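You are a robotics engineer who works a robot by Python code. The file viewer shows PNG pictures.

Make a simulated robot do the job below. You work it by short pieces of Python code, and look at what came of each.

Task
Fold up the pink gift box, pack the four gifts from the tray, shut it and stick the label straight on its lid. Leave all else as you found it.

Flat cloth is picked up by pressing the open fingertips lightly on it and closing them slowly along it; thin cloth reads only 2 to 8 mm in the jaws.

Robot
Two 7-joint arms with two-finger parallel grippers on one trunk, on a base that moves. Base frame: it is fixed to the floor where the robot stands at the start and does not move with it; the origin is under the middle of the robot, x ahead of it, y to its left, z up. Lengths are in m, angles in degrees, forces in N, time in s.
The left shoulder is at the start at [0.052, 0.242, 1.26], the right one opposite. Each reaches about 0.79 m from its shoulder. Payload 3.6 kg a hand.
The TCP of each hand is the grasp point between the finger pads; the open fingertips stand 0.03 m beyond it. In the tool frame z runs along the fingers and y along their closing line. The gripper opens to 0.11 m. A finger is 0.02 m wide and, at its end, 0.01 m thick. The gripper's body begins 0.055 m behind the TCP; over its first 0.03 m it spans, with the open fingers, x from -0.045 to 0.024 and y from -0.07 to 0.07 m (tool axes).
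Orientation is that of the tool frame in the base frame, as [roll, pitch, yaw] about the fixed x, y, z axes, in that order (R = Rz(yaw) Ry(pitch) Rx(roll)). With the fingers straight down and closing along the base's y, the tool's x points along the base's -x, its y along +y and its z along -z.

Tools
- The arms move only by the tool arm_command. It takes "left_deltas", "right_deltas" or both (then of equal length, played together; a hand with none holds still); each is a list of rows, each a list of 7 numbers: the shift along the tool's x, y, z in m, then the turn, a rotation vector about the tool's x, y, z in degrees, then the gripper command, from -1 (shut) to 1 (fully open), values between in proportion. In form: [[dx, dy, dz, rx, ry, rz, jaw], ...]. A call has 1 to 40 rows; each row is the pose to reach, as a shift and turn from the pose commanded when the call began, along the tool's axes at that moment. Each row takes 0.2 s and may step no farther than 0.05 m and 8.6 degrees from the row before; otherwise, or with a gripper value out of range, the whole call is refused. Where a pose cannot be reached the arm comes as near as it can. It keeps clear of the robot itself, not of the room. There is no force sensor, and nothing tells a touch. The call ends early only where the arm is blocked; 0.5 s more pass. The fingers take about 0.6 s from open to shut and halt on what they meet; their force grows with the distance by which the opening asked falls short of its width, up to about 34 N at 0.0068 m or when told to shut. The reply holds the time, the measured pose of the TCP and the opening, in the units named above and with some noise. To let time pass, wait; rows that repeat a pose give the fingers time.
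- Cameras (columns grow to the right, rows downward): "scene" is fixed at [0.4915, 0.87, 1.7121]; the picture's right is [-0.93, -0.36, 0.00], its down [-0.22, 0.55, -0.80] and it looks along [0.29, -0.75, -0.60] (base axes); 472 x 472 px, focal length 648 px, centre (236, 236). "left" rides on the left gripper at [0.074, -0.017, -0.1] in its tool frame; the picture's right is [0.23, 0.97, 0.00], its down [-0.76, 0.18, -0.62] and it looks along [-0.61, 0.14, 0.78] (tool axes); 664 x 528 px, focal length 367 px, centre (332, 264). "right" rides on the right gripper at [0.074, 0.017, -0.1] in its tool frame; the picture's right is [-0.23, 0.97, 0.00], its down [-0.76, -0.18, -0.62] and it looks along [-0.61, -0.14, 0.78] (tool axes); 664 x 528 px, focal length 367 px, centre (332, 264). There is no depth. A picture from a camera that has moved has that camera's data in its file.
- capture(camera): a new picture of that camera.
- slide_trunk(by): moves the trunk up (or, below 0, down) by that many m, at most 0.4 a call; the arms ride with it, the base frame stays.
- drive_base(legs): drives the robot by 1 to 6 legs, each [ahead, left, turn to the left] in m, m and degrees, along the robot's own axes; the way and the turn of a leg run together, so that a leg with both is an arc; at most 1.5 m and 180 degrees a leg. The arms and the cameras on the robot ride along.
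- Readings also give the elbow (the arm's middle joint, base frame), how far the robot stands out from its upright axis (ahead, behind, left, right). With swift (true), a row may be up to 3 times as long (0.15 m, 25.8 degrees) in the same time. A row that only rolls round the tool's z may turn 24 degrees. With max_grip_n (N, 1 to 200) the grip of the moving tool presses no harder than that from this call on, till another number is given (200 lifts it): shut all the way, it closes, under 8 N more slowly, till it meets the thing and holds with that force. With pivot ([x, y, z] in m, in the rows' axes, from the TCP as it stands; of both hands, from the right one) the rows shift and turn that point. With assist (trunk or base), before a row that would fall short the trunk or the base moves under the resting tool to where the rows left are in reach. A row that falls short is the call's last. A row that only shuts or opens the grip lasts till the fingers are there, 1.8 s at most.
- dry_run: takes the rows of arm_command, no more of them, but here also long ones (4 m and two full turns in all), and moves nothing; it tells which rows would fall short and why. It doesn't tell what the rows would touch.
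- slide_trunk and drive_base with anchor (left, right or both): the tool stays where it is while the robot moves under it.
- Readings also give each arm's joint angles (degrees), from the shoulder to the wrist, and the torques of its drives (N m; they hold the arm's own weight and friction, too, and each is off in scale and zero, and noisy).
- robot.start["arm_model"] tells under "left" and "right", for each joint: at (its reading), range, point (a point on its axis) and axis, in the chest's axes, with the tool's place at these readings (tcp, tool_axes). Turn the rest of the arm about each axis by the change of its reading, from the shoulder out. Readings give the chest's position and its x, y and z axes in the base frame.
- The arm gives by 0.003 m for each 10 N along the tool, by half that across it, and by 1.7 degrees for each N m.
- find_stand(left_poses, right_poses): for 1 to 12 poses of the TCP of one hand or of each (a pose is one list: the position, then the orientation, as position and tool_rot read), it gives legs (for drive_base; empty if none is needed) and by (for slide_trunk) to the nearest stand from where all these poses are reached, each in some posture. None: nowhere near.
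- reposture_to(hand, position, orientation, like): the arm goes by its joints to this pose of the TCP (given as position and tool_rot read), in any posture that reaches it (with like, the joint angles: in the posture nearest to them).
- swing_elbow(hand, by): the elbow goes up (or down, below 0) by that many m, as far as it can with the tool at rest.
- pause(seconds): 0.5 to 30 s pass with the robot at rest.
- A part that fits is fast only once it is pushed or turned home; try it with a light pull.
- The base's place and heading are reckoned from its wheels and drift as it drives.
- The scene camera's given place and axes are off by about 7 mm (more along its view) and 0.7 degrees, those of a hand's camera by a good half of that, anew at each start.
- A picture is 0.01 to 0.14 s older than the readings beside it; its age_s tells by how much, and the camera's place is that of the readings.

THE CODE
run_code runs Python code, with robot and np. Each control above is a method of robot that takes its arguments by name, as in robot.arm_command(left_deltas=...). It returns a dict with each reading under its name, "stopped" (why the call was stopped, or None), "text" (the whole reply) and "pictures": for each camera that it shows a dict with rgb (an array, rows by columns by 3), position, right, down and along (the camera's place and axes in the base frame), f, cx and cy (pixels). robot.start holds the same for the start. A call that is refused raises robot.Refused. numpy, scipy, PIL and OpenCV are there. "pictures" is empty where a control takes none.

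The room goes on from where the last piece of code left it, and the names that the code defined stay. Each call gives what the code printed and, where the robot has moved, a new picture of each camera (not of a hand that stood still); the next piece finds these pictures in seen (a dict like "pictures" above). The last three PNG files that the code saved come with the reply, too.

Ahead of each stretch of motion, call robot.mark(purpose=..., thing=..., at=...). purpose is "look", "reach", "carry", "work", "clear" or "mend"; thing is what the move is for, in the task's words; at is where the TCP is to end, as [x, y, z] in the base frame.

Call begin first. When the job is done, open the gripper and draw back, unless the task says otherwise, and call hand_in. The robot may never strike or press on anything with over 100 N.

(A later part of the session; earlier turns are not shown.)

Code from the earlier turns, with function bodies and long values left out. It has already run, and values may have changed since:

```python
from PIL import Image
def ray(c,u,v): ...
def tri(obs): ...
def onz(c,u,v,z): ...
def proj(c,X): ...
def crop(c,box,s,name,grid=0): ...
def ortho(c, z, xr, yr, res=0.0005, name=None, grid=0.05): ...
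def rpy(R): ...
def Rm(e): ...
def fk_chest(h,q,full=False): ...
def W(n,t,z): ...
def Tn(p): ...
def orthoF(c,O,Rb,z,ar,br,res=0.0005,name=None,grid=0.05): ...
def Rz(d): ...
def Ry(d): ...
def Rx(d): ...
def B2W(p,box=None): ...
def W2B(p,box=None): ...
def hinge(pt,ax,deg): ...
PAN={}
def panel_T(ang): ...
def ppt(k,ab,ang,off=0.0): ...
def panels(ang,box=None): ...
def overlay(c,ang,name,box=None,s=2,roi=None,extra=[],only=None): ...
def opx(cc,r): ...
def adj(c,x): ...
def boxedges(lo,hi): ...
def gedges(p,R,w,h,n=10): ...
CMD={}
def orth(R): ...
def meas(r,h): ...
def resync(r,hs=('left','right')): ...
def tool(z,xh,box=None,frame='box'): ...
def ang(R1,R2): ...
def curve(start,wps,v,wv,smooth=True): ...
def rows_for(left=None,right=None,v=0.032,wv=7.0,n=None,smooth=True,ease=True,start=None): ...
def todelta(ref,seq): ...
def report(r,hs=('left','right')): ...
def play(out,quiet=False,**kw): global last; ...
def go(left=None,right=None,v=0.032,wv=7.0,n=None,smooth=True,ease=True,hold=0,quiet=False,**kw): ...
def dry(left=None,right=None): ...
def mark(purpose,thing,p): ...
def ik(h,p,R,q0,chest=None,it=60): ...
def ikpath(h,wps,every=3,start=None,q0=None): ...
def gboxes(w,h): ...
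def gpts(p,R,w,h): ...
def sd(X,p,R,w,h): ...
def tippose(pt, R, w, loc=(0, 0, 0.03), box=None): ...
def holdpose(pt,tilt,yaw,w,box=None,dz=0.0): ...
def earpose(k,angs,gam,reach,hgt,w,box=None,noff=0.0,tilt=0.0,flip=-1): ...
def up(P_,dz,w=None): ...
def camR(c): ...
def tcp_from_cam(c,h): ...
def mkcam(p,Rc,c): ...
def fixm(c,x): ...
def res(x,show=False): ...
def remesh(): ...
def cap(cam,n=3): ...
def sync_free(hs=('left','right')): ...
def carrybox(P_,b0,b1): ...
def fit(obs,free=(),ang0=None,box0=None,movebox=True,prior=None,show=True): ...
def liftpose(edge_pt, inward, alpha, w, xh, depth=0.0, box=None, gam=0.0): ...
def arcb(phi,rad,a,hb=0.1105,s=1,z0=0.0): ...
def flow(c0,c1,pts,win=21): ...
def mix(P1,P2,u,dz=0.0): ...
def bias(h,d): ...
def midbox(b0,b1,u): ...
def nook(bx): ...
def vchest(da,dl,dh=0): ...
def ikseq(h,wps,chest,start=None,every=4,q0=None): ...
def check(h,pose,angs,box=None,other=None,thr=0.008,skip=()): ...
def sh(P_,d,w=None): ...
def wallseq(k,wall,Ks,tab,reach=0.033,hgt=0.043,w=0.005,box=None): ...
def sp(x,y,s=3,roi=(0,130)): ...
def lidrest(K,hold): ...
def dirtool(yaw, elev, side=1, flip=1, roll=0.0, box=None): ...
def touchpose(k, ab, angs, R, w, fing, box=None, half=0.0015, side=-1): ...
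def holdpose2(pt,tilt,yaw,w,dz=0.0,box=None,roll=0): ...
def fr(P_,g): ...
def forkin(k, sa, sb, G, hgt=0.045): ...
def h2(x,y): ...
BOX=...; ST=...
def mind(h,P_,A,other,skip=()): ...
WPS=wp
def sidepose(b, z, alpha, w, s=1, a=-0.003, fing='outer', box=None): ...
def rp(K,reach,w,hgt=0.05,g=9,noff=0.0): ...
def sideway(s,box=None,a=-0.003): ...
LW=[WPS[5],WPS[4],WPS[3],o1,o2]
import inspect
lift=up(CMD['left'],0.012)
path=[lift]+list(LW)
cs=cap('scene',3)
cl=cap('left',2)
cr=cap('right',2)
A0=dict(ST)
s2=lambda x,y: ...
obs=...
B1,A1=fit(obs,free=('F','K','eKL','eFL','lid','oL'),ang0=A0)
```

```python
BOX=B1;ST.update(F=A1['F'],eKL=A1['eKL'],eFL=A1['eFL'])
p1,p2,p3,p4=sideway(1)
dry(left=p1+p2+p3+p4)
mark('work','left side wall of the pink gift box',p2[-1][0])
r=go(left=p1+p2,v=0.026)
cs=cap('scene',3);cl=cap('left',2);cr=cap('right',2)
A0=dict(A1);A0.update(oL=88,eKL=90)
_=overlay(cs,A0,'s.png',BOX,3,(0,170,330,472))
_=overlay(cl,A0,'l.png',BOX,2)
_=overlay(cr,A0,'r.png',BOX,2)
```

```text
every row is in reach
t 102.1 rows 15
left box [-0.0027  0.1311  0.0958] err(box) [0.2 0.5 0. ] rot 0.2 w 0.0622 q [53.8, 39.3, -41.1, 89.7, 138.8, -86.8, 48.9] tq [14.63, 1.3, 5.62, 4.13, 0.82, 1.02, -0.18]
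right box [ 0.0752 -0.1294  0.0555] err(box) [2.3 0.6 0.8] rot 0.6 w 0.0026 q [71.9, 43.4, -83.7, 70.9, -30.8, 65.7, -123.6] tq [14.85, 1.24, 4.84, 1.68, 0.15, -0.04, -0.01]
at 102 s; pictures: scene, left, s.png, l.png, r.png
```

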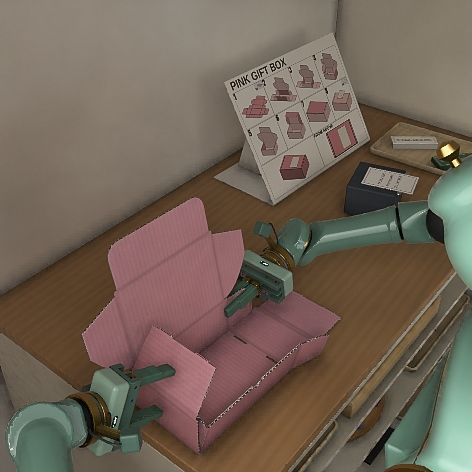

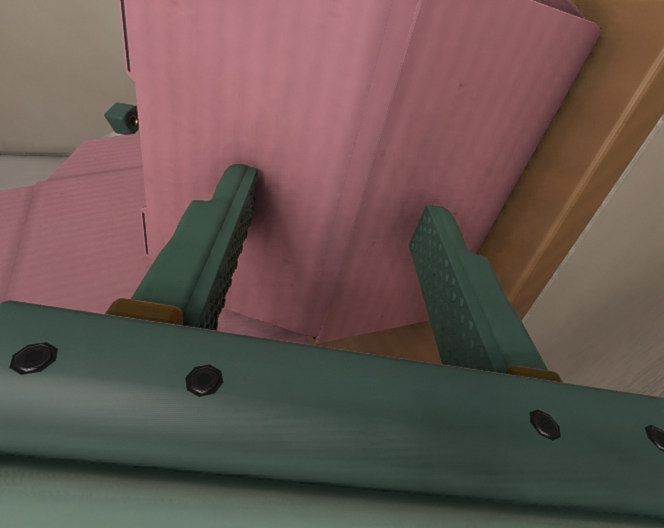

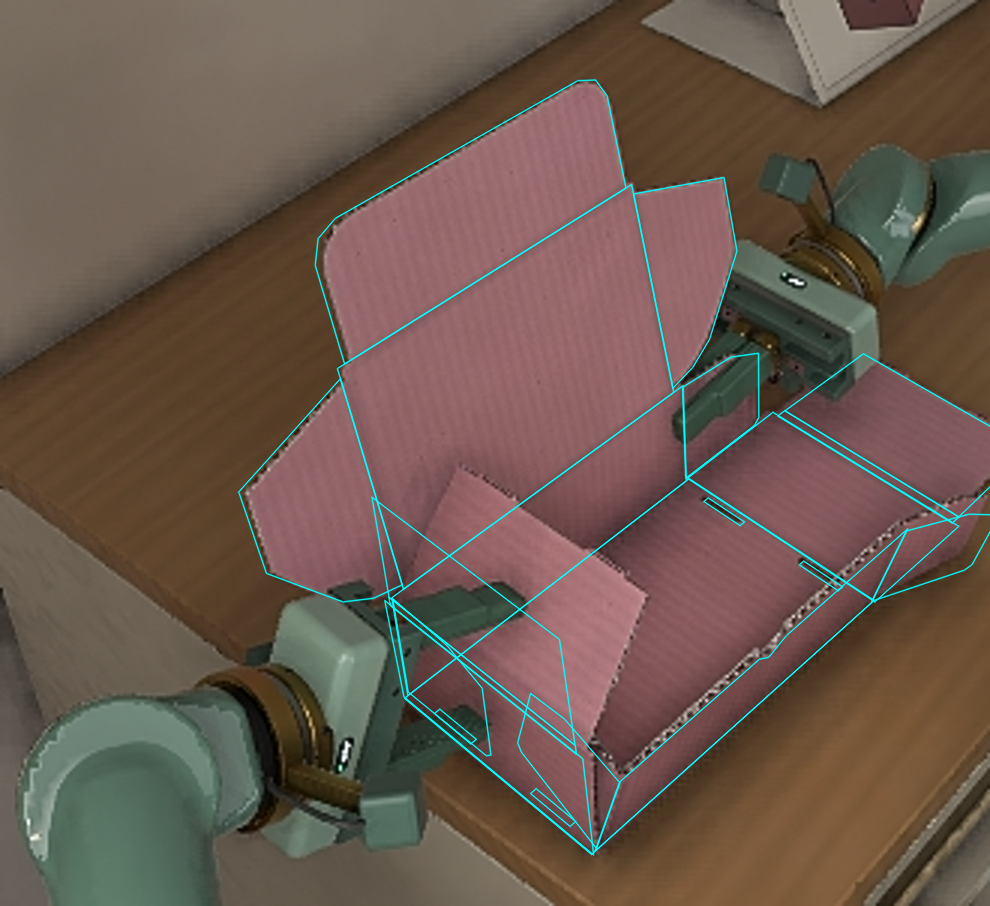

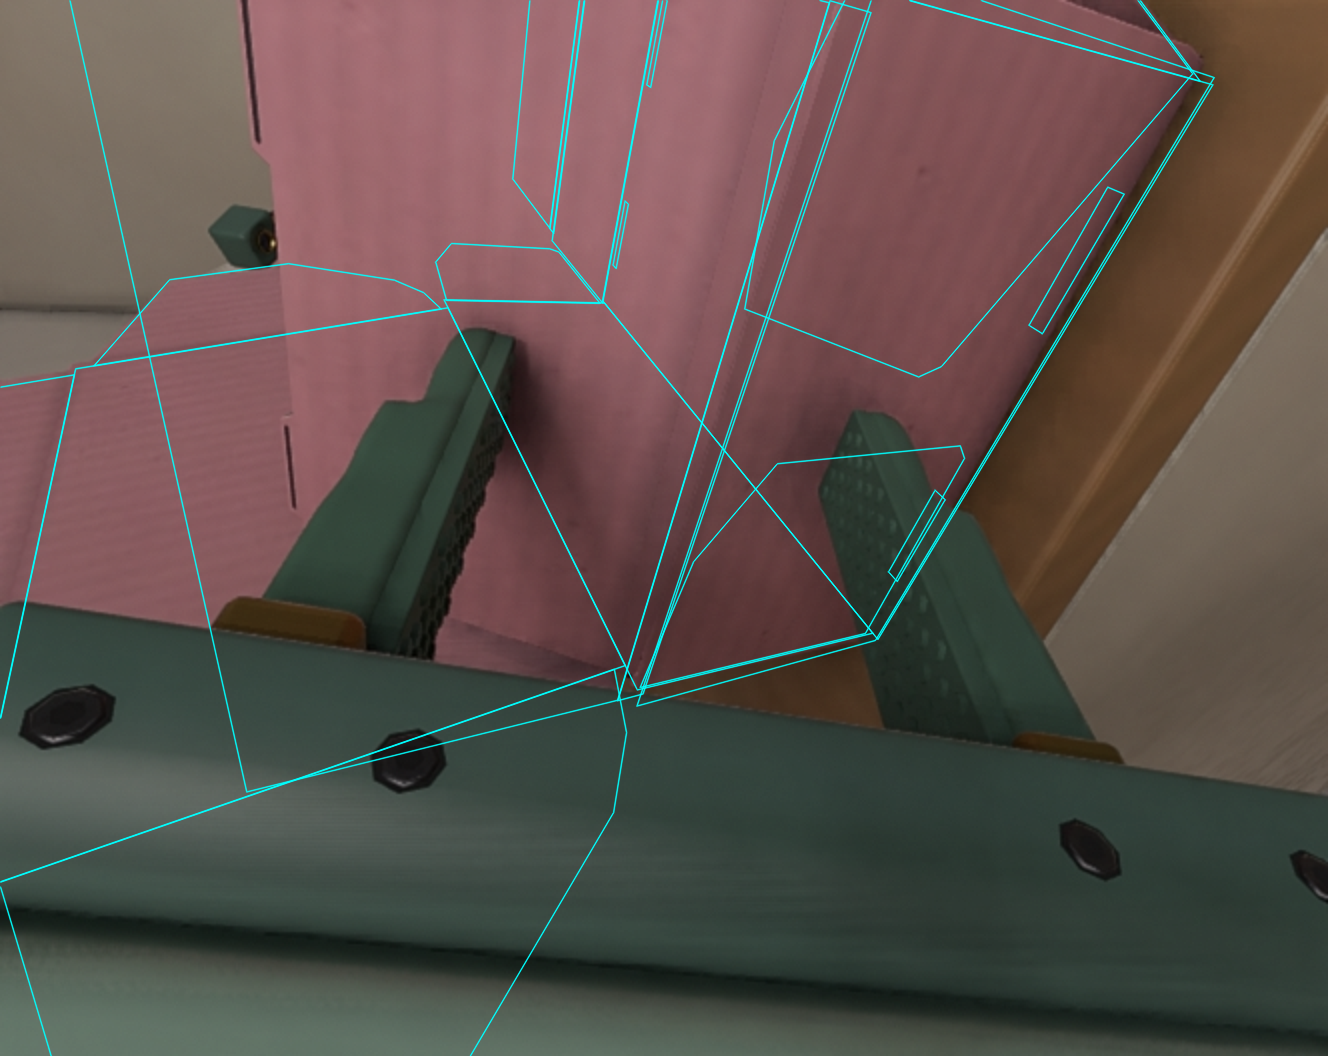

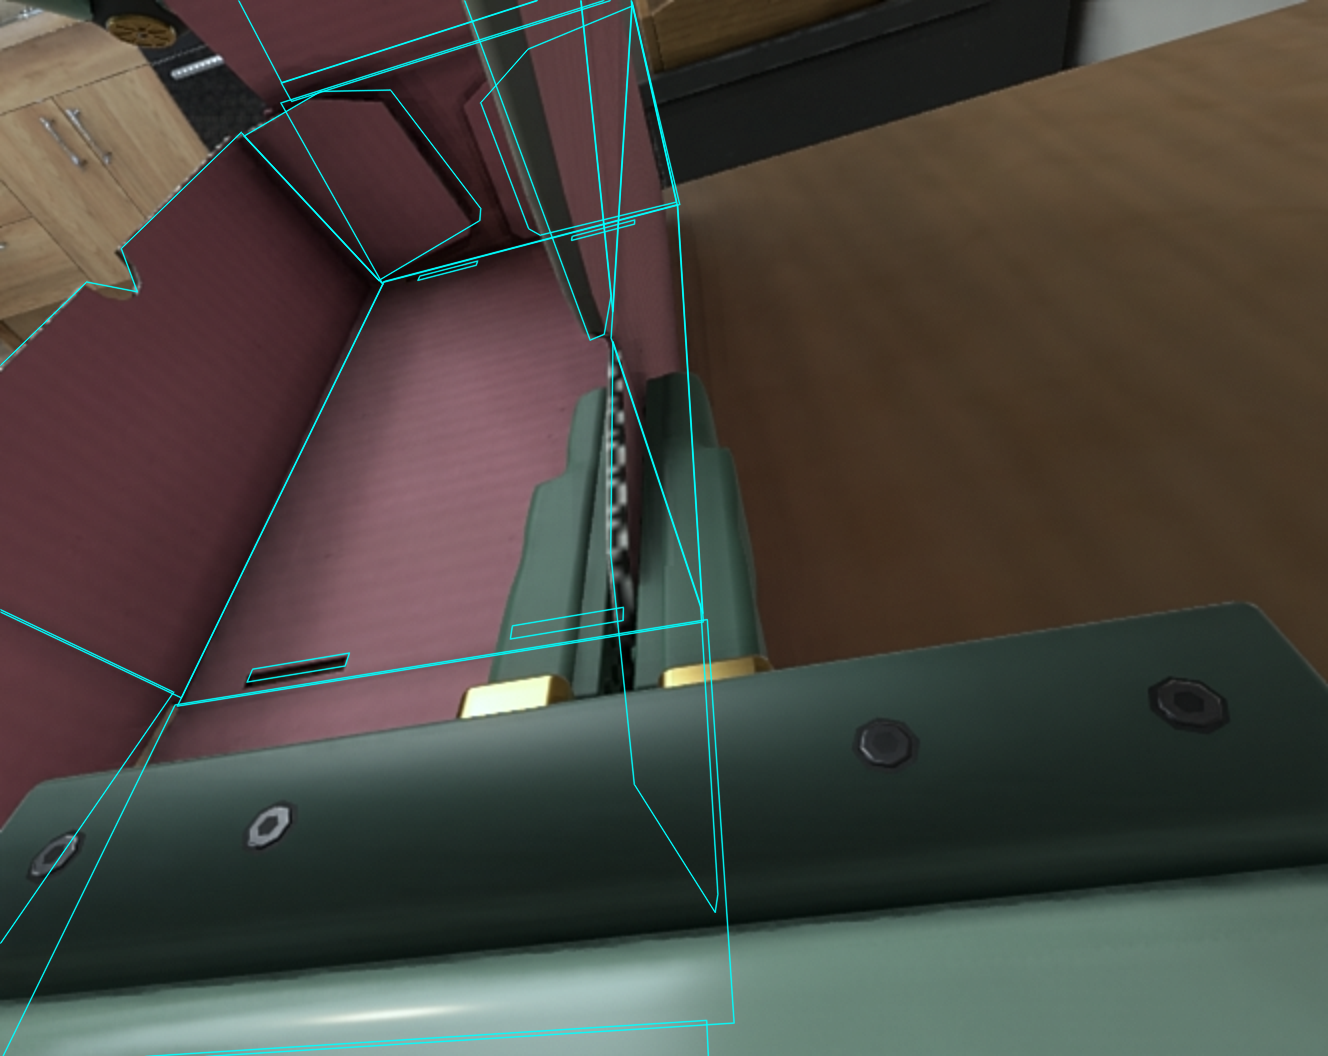

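```python
cr=cap('right',6);cs=cap('scene',6)
c2=dict(cr);c2['rgb']=np.clip(255*(cr['rgb']/255.)**0.6,0,255).astype(np.uint8)
crop(c2,(60,0,360,200),4,'r.png',20)
crop(cs,(110,300,270,472),6,'s.png',20)
```

```text
at 102 s; pictures: r.png, s.png
```

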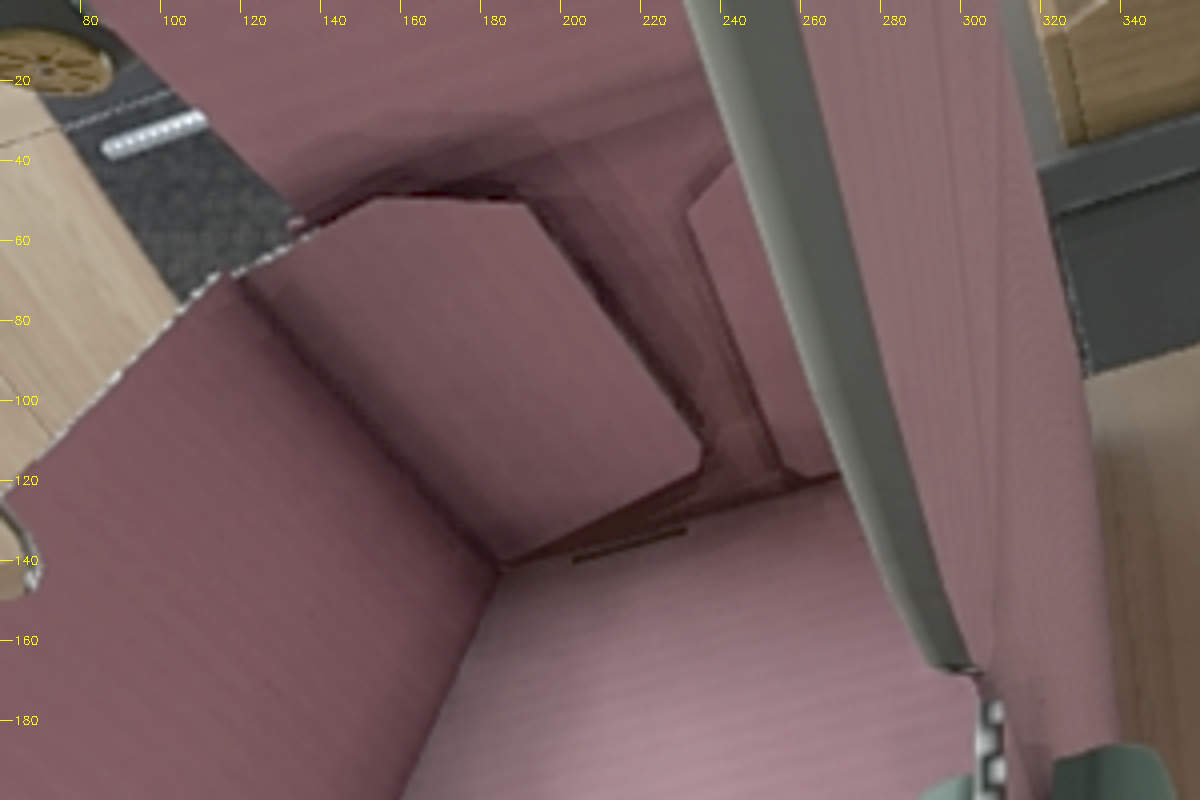

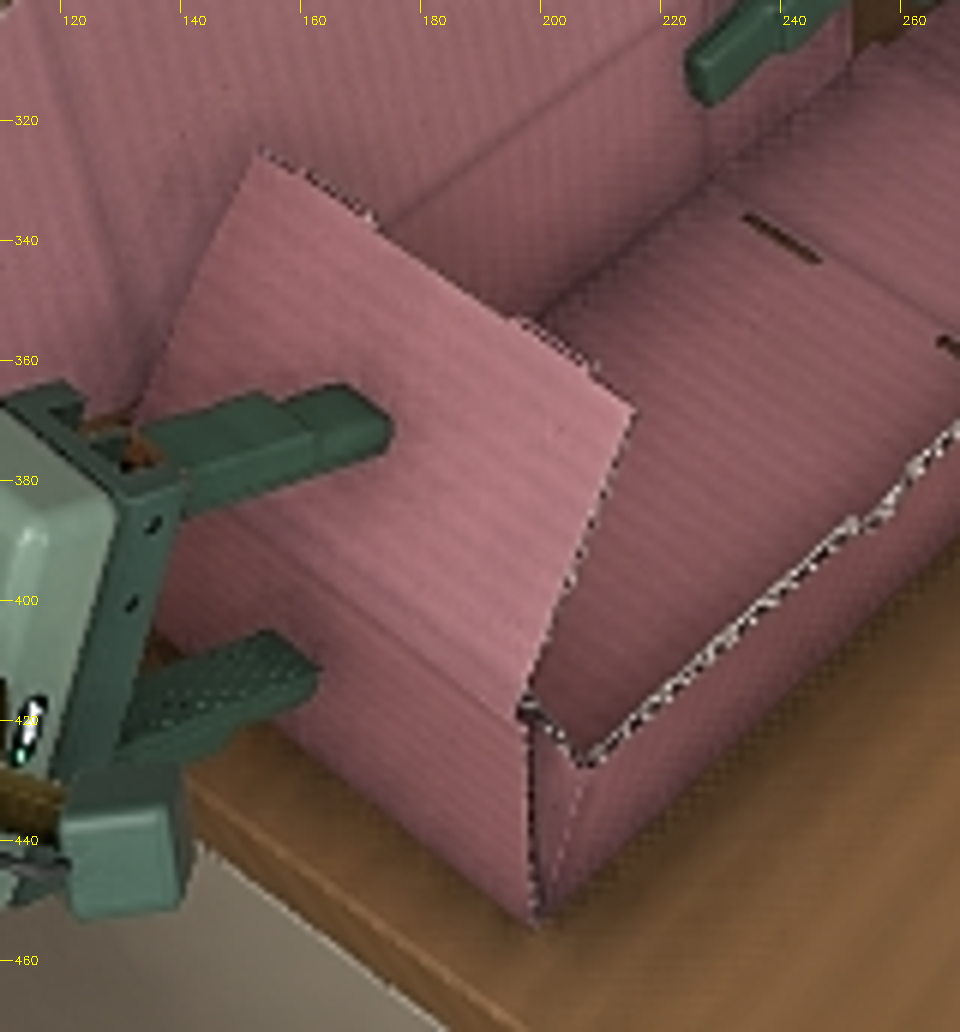

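```python
q4=lambda x,y:(60+x/4,y/4);q6=lambda x,y:(110+x/6,300+y/6)
obs=[(cr,'eFL',(-0.149,0.1105),q4(232,277)),(cr,'eFL',(-0.145,0.153),q4(378,196)),(cr,'eFL',(-0.132,0.178),q4(525,204)),(cr,'eFL',(-0.079,0.178),q4(700,447)),(cr,'base',(-0.0725,0.1135),q4(502,568)),(cr,'base',(-0.038,0.1073),q4(630,545)),
(cr,'eKL',(0.132,0.178),q4(687,212)),(cr,'eKL',(0.079,0.178),q4(779,468)),(cr,'base',(-0.038,-0.1073),h2(297,666)),
(cs,'iL',(0.0664,0.2755),q6(260,152),-0.001),(cs,'iL',(-0.0664,0.2755),q6(635,410),-0.001),(cs,'oL',(-0.0735,0.1928),q6(525,715),-0.001),(cs,'oL',(-0.0735,0.113),q6(535,925),-0.001),(cs,'base',(0.038,-0.1073),q6(782,238)),
(cl,'oL',(-0.0735,0.113),h2(1198,58),-0.001),(cl,'oL',(0.0735,0.1928),h2(632,688),-0.001),(cl,'iL',(-0.021,0.2755),h2(270,165),-0.001),(cl,'iL',(0.021,0.2755),h2(292,412),-0.001)]
A0.update(rL=18,iL=18)
B2,A2=fit(obs,free=('F','K','eKL','eFL','oL','rL','iL'),ang0=A0)
_=overlay(cs,A2,'s.png',B2,3,(0,170,400,472))
_=overlay(cl,A2,'l.png',B2,2)
_=overlay(c2,A2,'r.png',B2,3,(0,0,400,400))
```

```text
box [0.6814 0.4337 0.8619] -19.72 shift [-1.8095 -2.4066] {'F': 75.8, 'K': 87.4, 'eKL': 94.2, 'eFL': 99.6, 'oL': 90.4, 'rL': 31.0, 'iL': 4.8} res [ 1.9  2.   0.5  1.1  2.1  2.2  4.3  4.8  5.8  1.4  2.3  2.9  2.2  1.1  7.   1.6 10.   4.9]
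at 102 s; pictures: s.png, l.png, r.png
```

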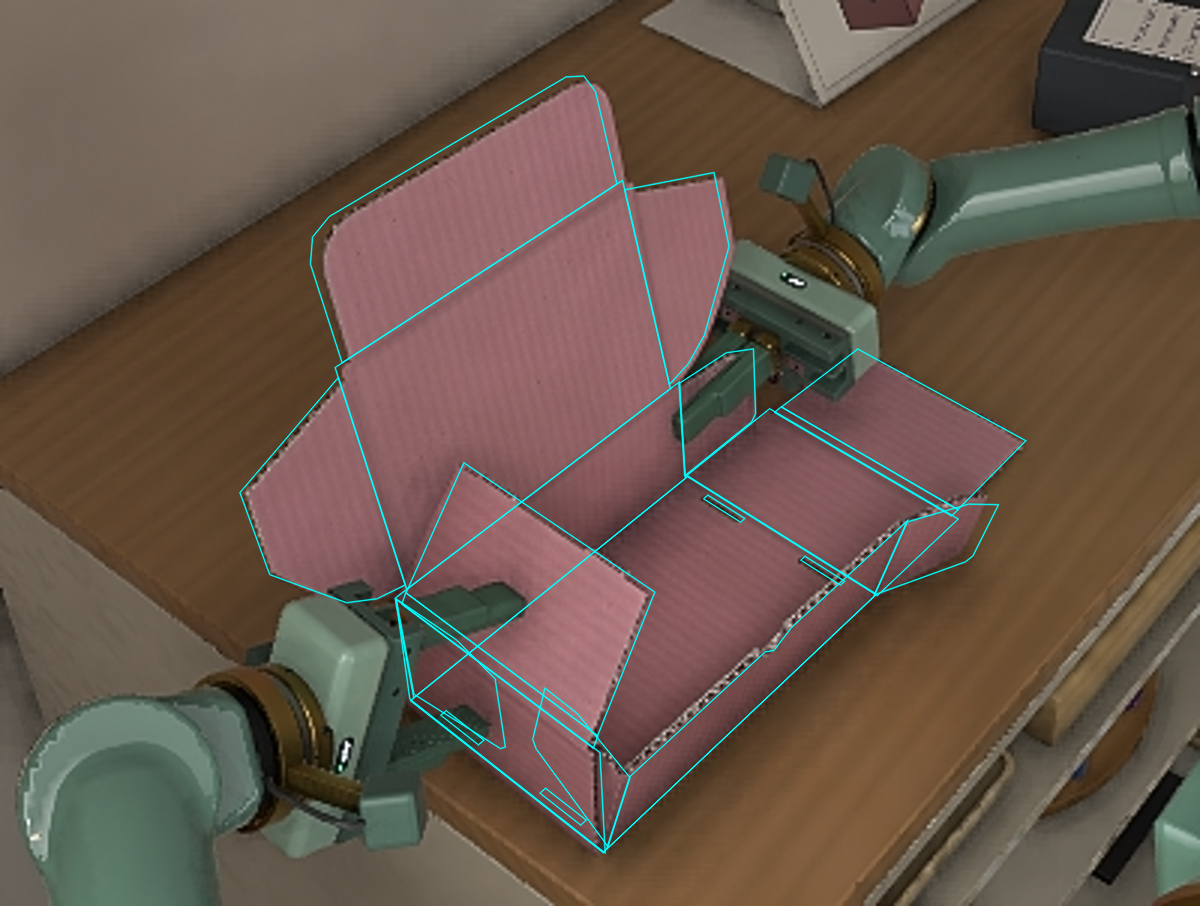

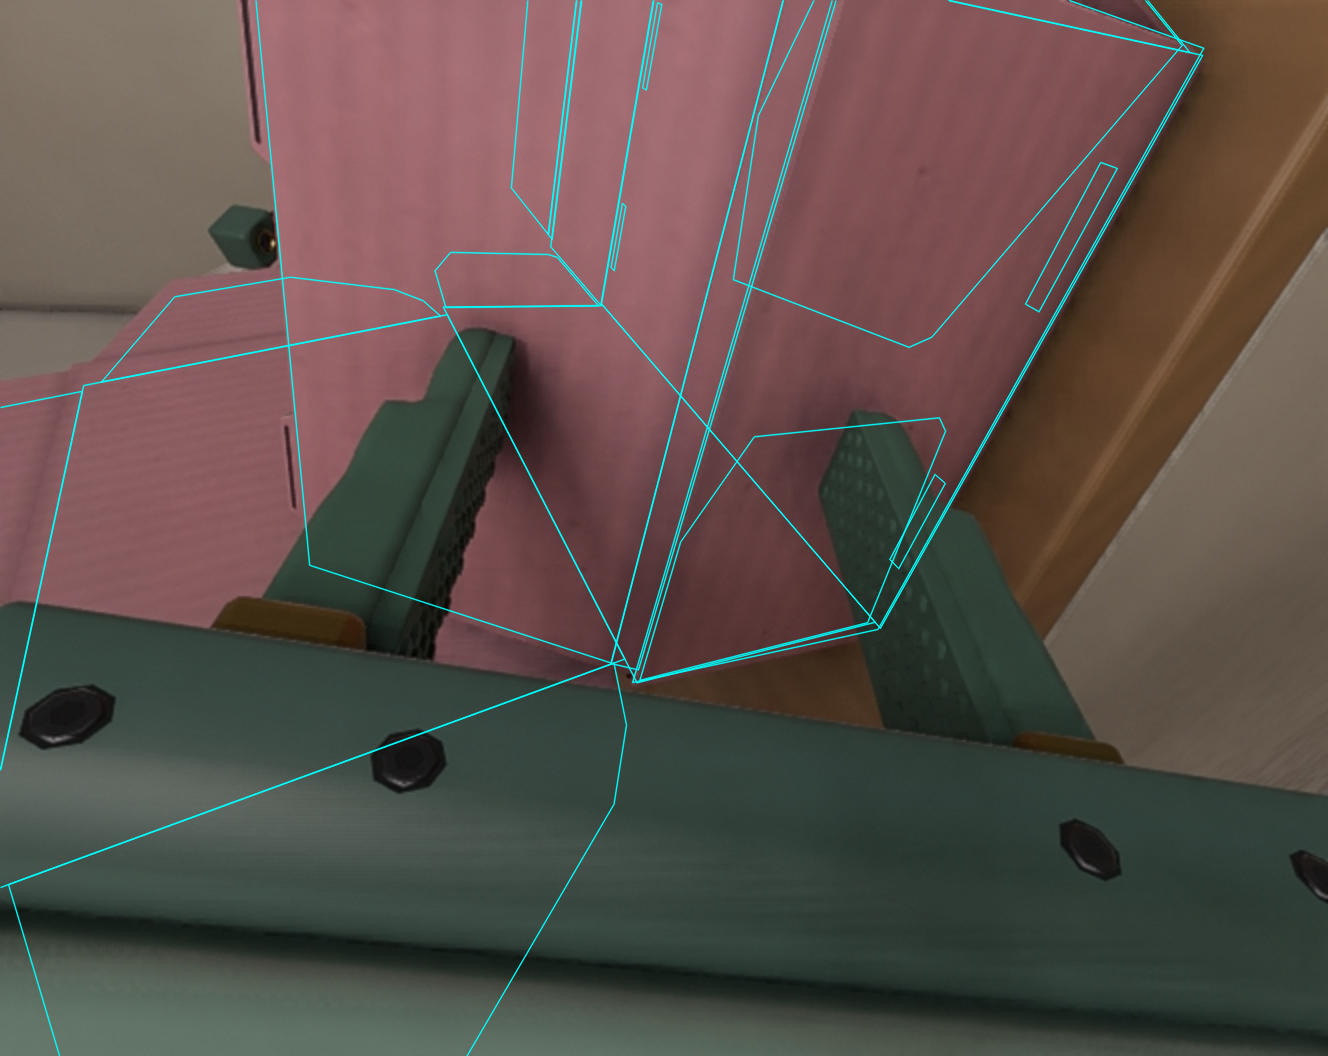

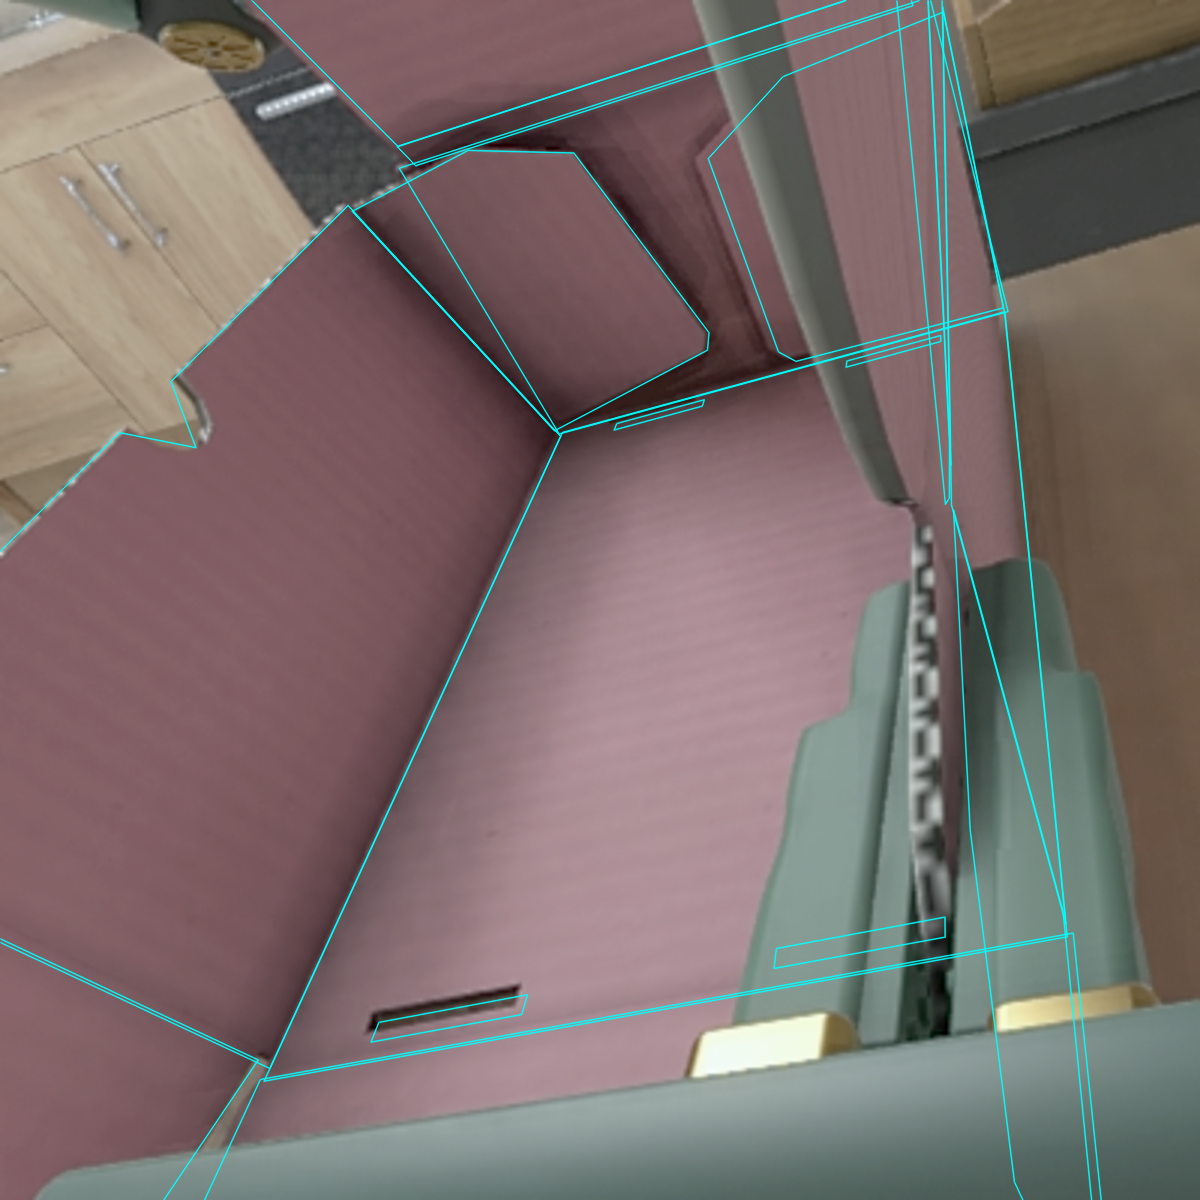

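```python
BOX={'O':(B1['O']*0.4+B2['O']*0.6),'yaw':B1['yaw']*0.4+B2['yaw']*0.6}
p1,p2,p3,p4=sideway(1)
mark('work','left inner wall of the pink gift box',p4[1][0])
r=go(left=p3+p4[:2],v=0.02,wv=6.5)
def views(A,roi_r=(0,0,400,400),g=0.6,sroi=(0,170,400,472)):
    global cs,cl,cr,c2
    cs=cap('scene',3);cl=cap('left',2);cr=cap('right',3)
    c2=dict(cr);c2['rgb']=np.clip(255*(cr['rgb']/255.)**g,0,255).astype(np.uint8)
    _=overlay(cs,A,'s.png',BOX,3,sroi)
    _=overlay(cl,A,'l.png',BOX,2)
    _=overlay(c2,A,'r.png',BOX,3,roi_r)
A0=dict(A2);A0.update(K=89,rL=70,iL=65)
views(A0)
```

```text
t 105.0 rows 12
left box [-0.0021  0.0909  0.0784] err(box) [ 0.9 -1.7 14.4] rot 1.1 w 0.0456 q [89.2, 24.2, -80.9, 93.4, 119.2, -115.7, 102.0] tq [0.93, -0.87, -3.19, -1.85, -1.03, 0.24, -0.23]
right box [ 0.0718 -0.1295  0.0563] err(box) [ 0.3 -0.2  1.6] rot 0.3 w 0.0026 q [72.0, 43.1, -83.8, 70.7, -31.0, 65.5, -123.7] tq [14.52, 0.96, 5.98, 2.64, 0.76, 0.96, 0.16]
at 105 s; pictures: scene, right, left, s.png, l.png, r.png
```

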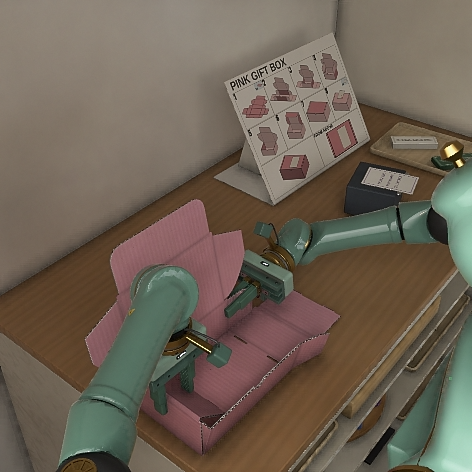

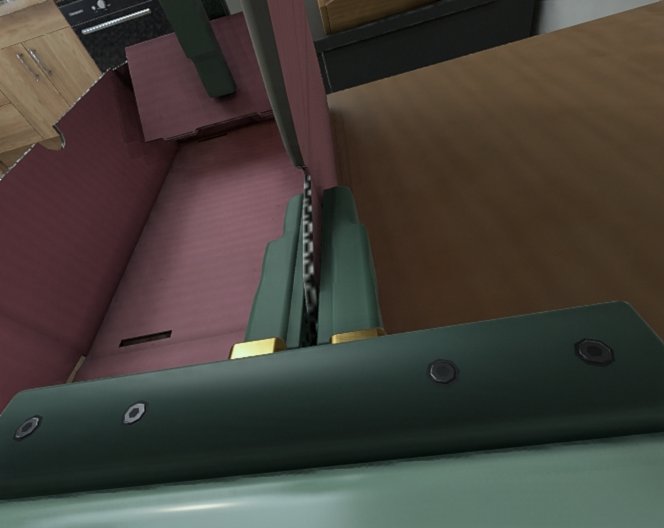

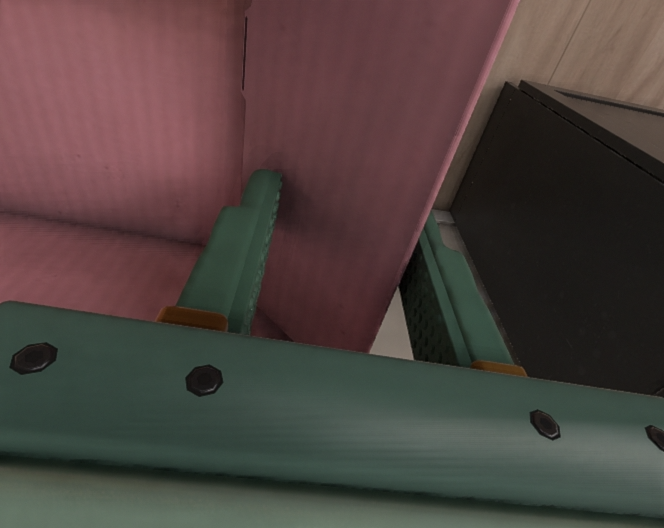

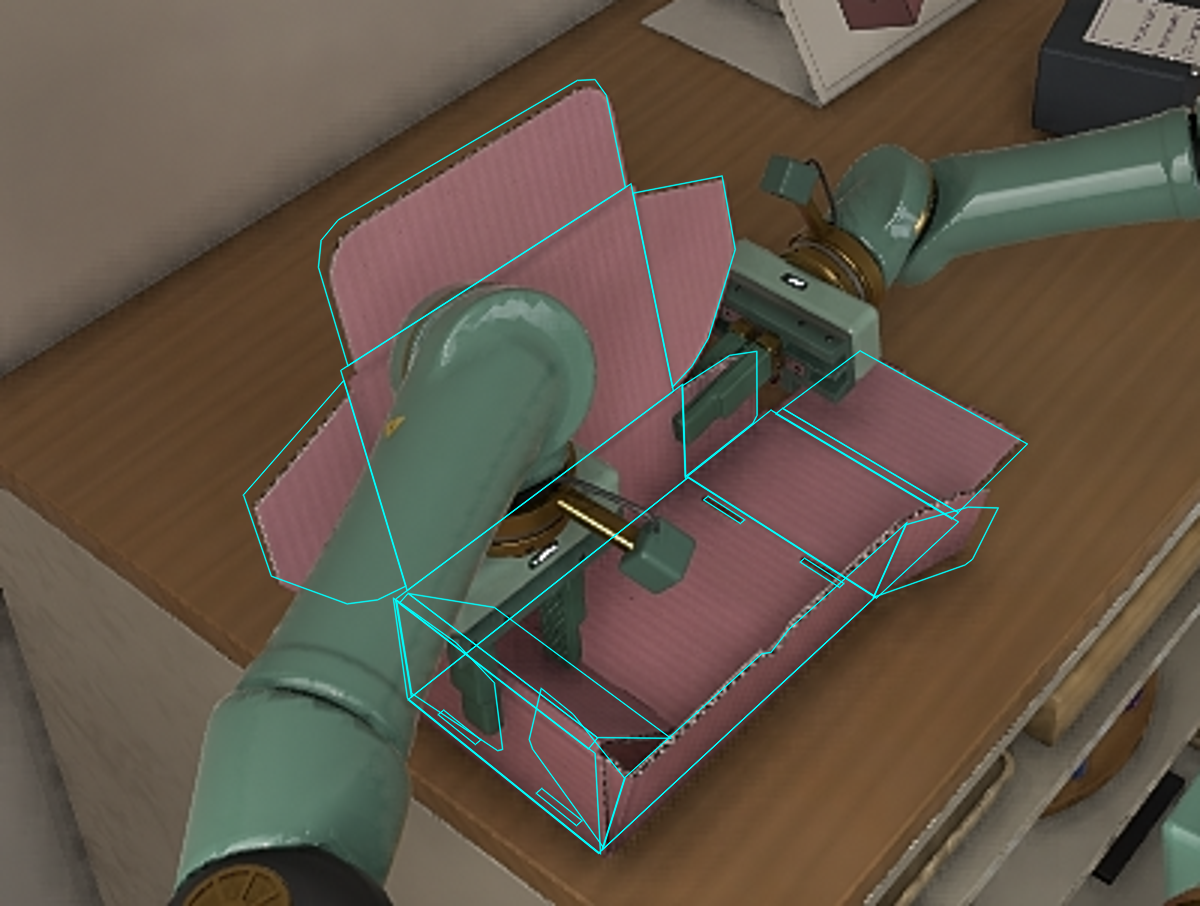

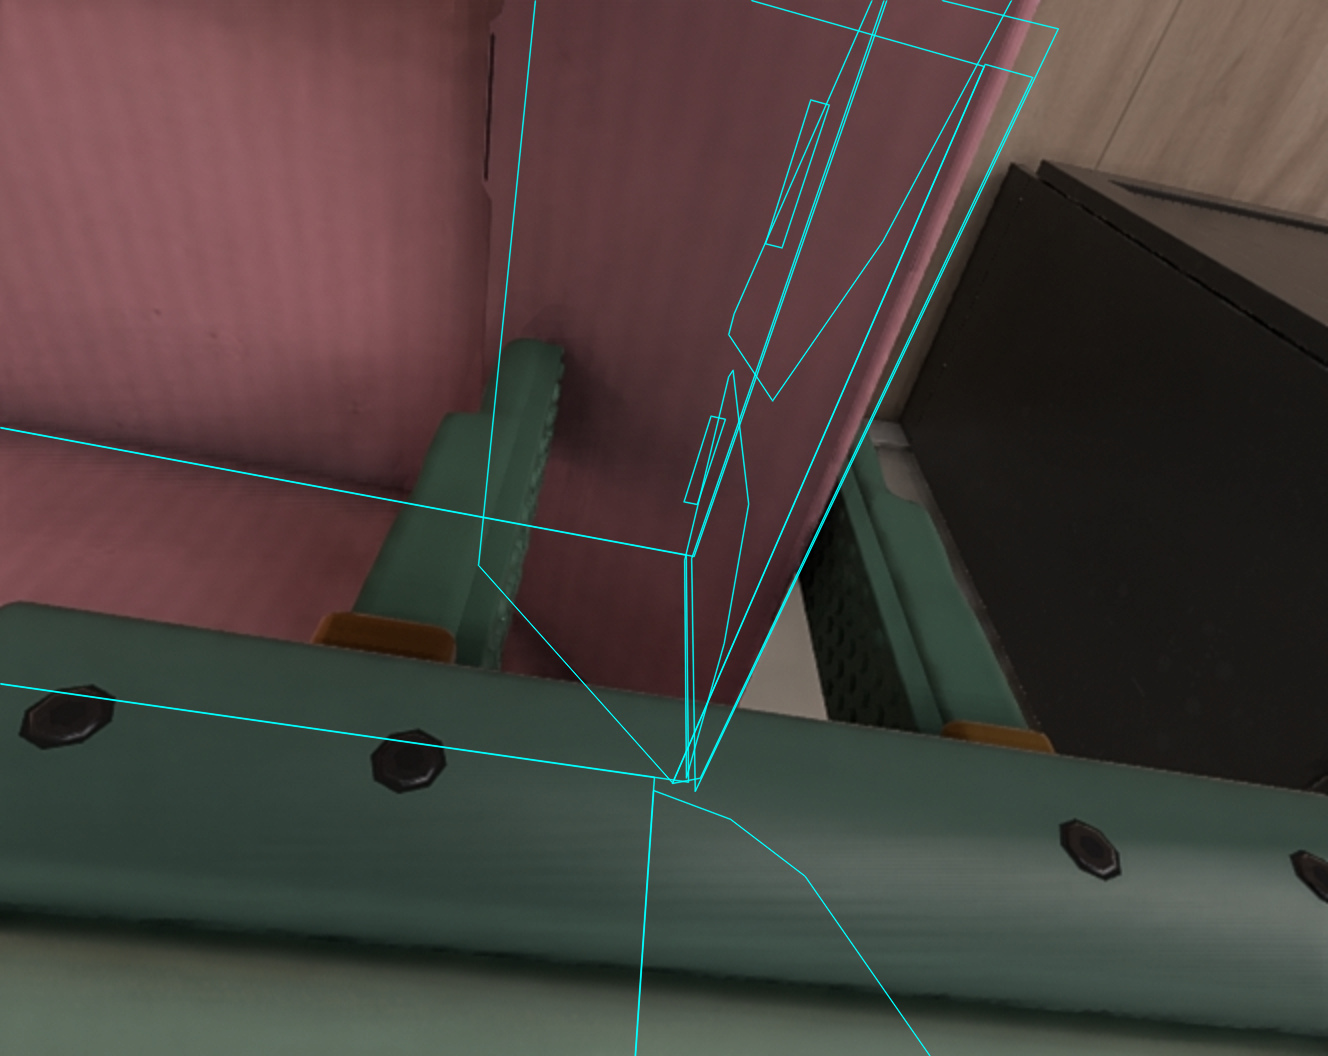

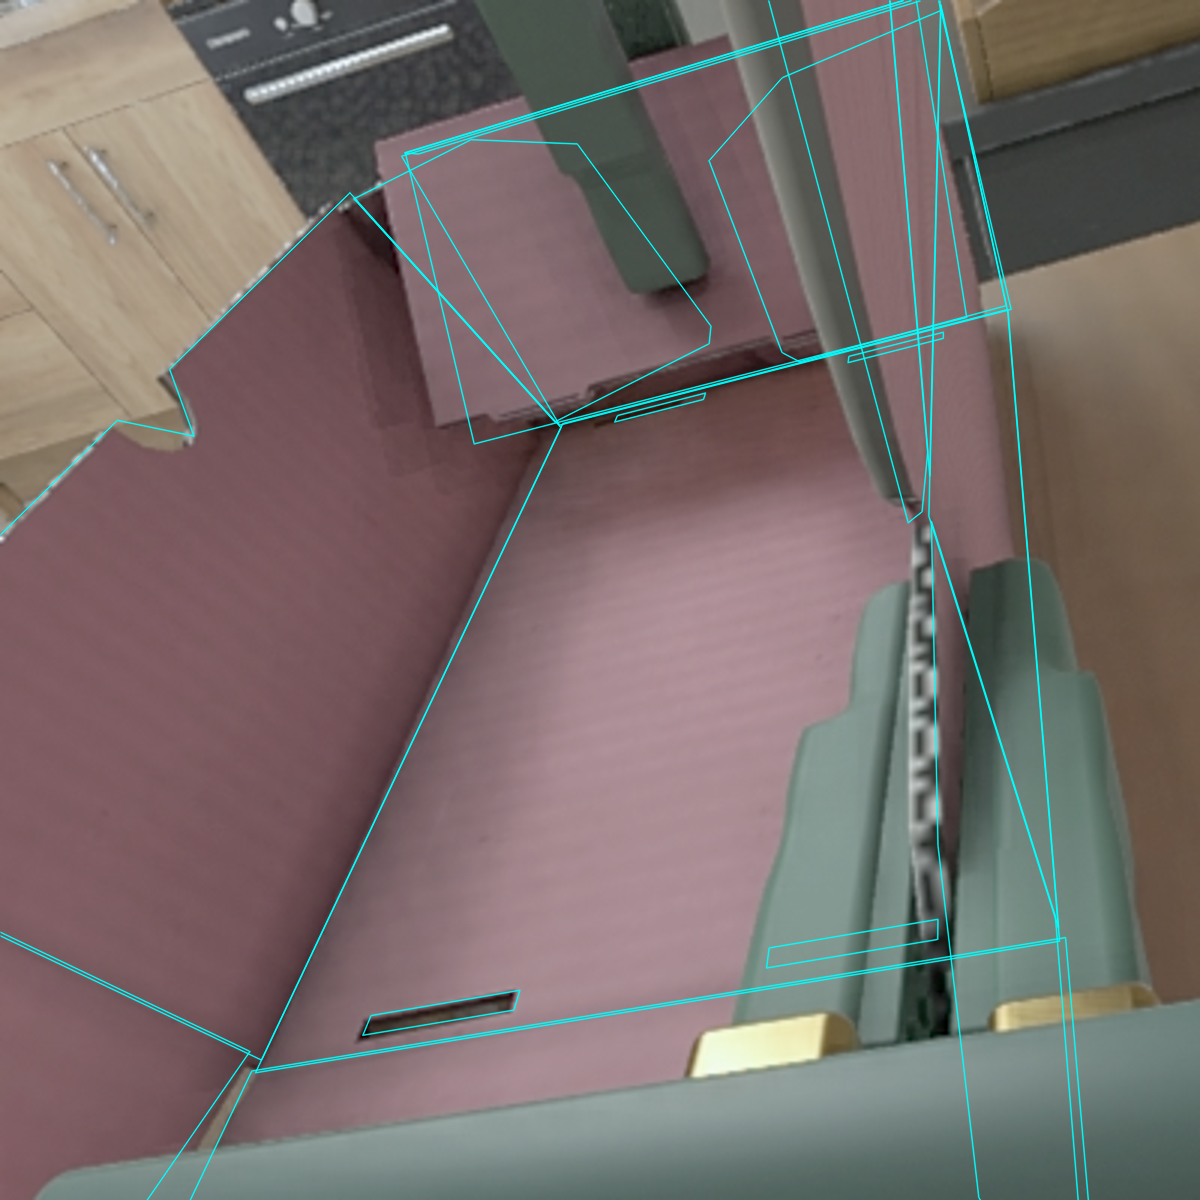

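```python
def vp(b_in,z,w,a=-0.003,s=1,alpha=0): return sidepose(b_in+w,z,alpha,w,s=s,a=a)
m=[vp(0.0705,0.043,0.051),vp(0.0745,0.049,0.054),vp(0.079,0.0535,0.055)]
mark('mend','left inner wall of the pink gift box',m[-1][0])
r=go(left=m,v=0.007,n=5)
A0.update(oL=80)
views(A0)
```

```text
t 106.6 rows 5
left box [-0.0023  0.103   0.0824] err(box) [ 0.6 -3.5 -1.1] rot 0.5 w 0.0553 q [89.3, 25.7, -80.3, 94.4, 120.6, -117.7, 102.7] tq [15.17, 1.69, 5.63, 0.52, -0.24, -0.75, -0.19]
right box [ 0.0725 -0.1257  0.0555] err(box) [1.  3.5 0.8] rot 0.6 w 0.0026 q [72.0, 43.0, -83.8, 71.0, -30.9, 65.4, -123.3] tq [15.37, 4.43, 6.43, -1.05, 0.6, -0.04, -0.05]
at 107 s; pictures: scene, right, left, s.png, l.png, r.png
```

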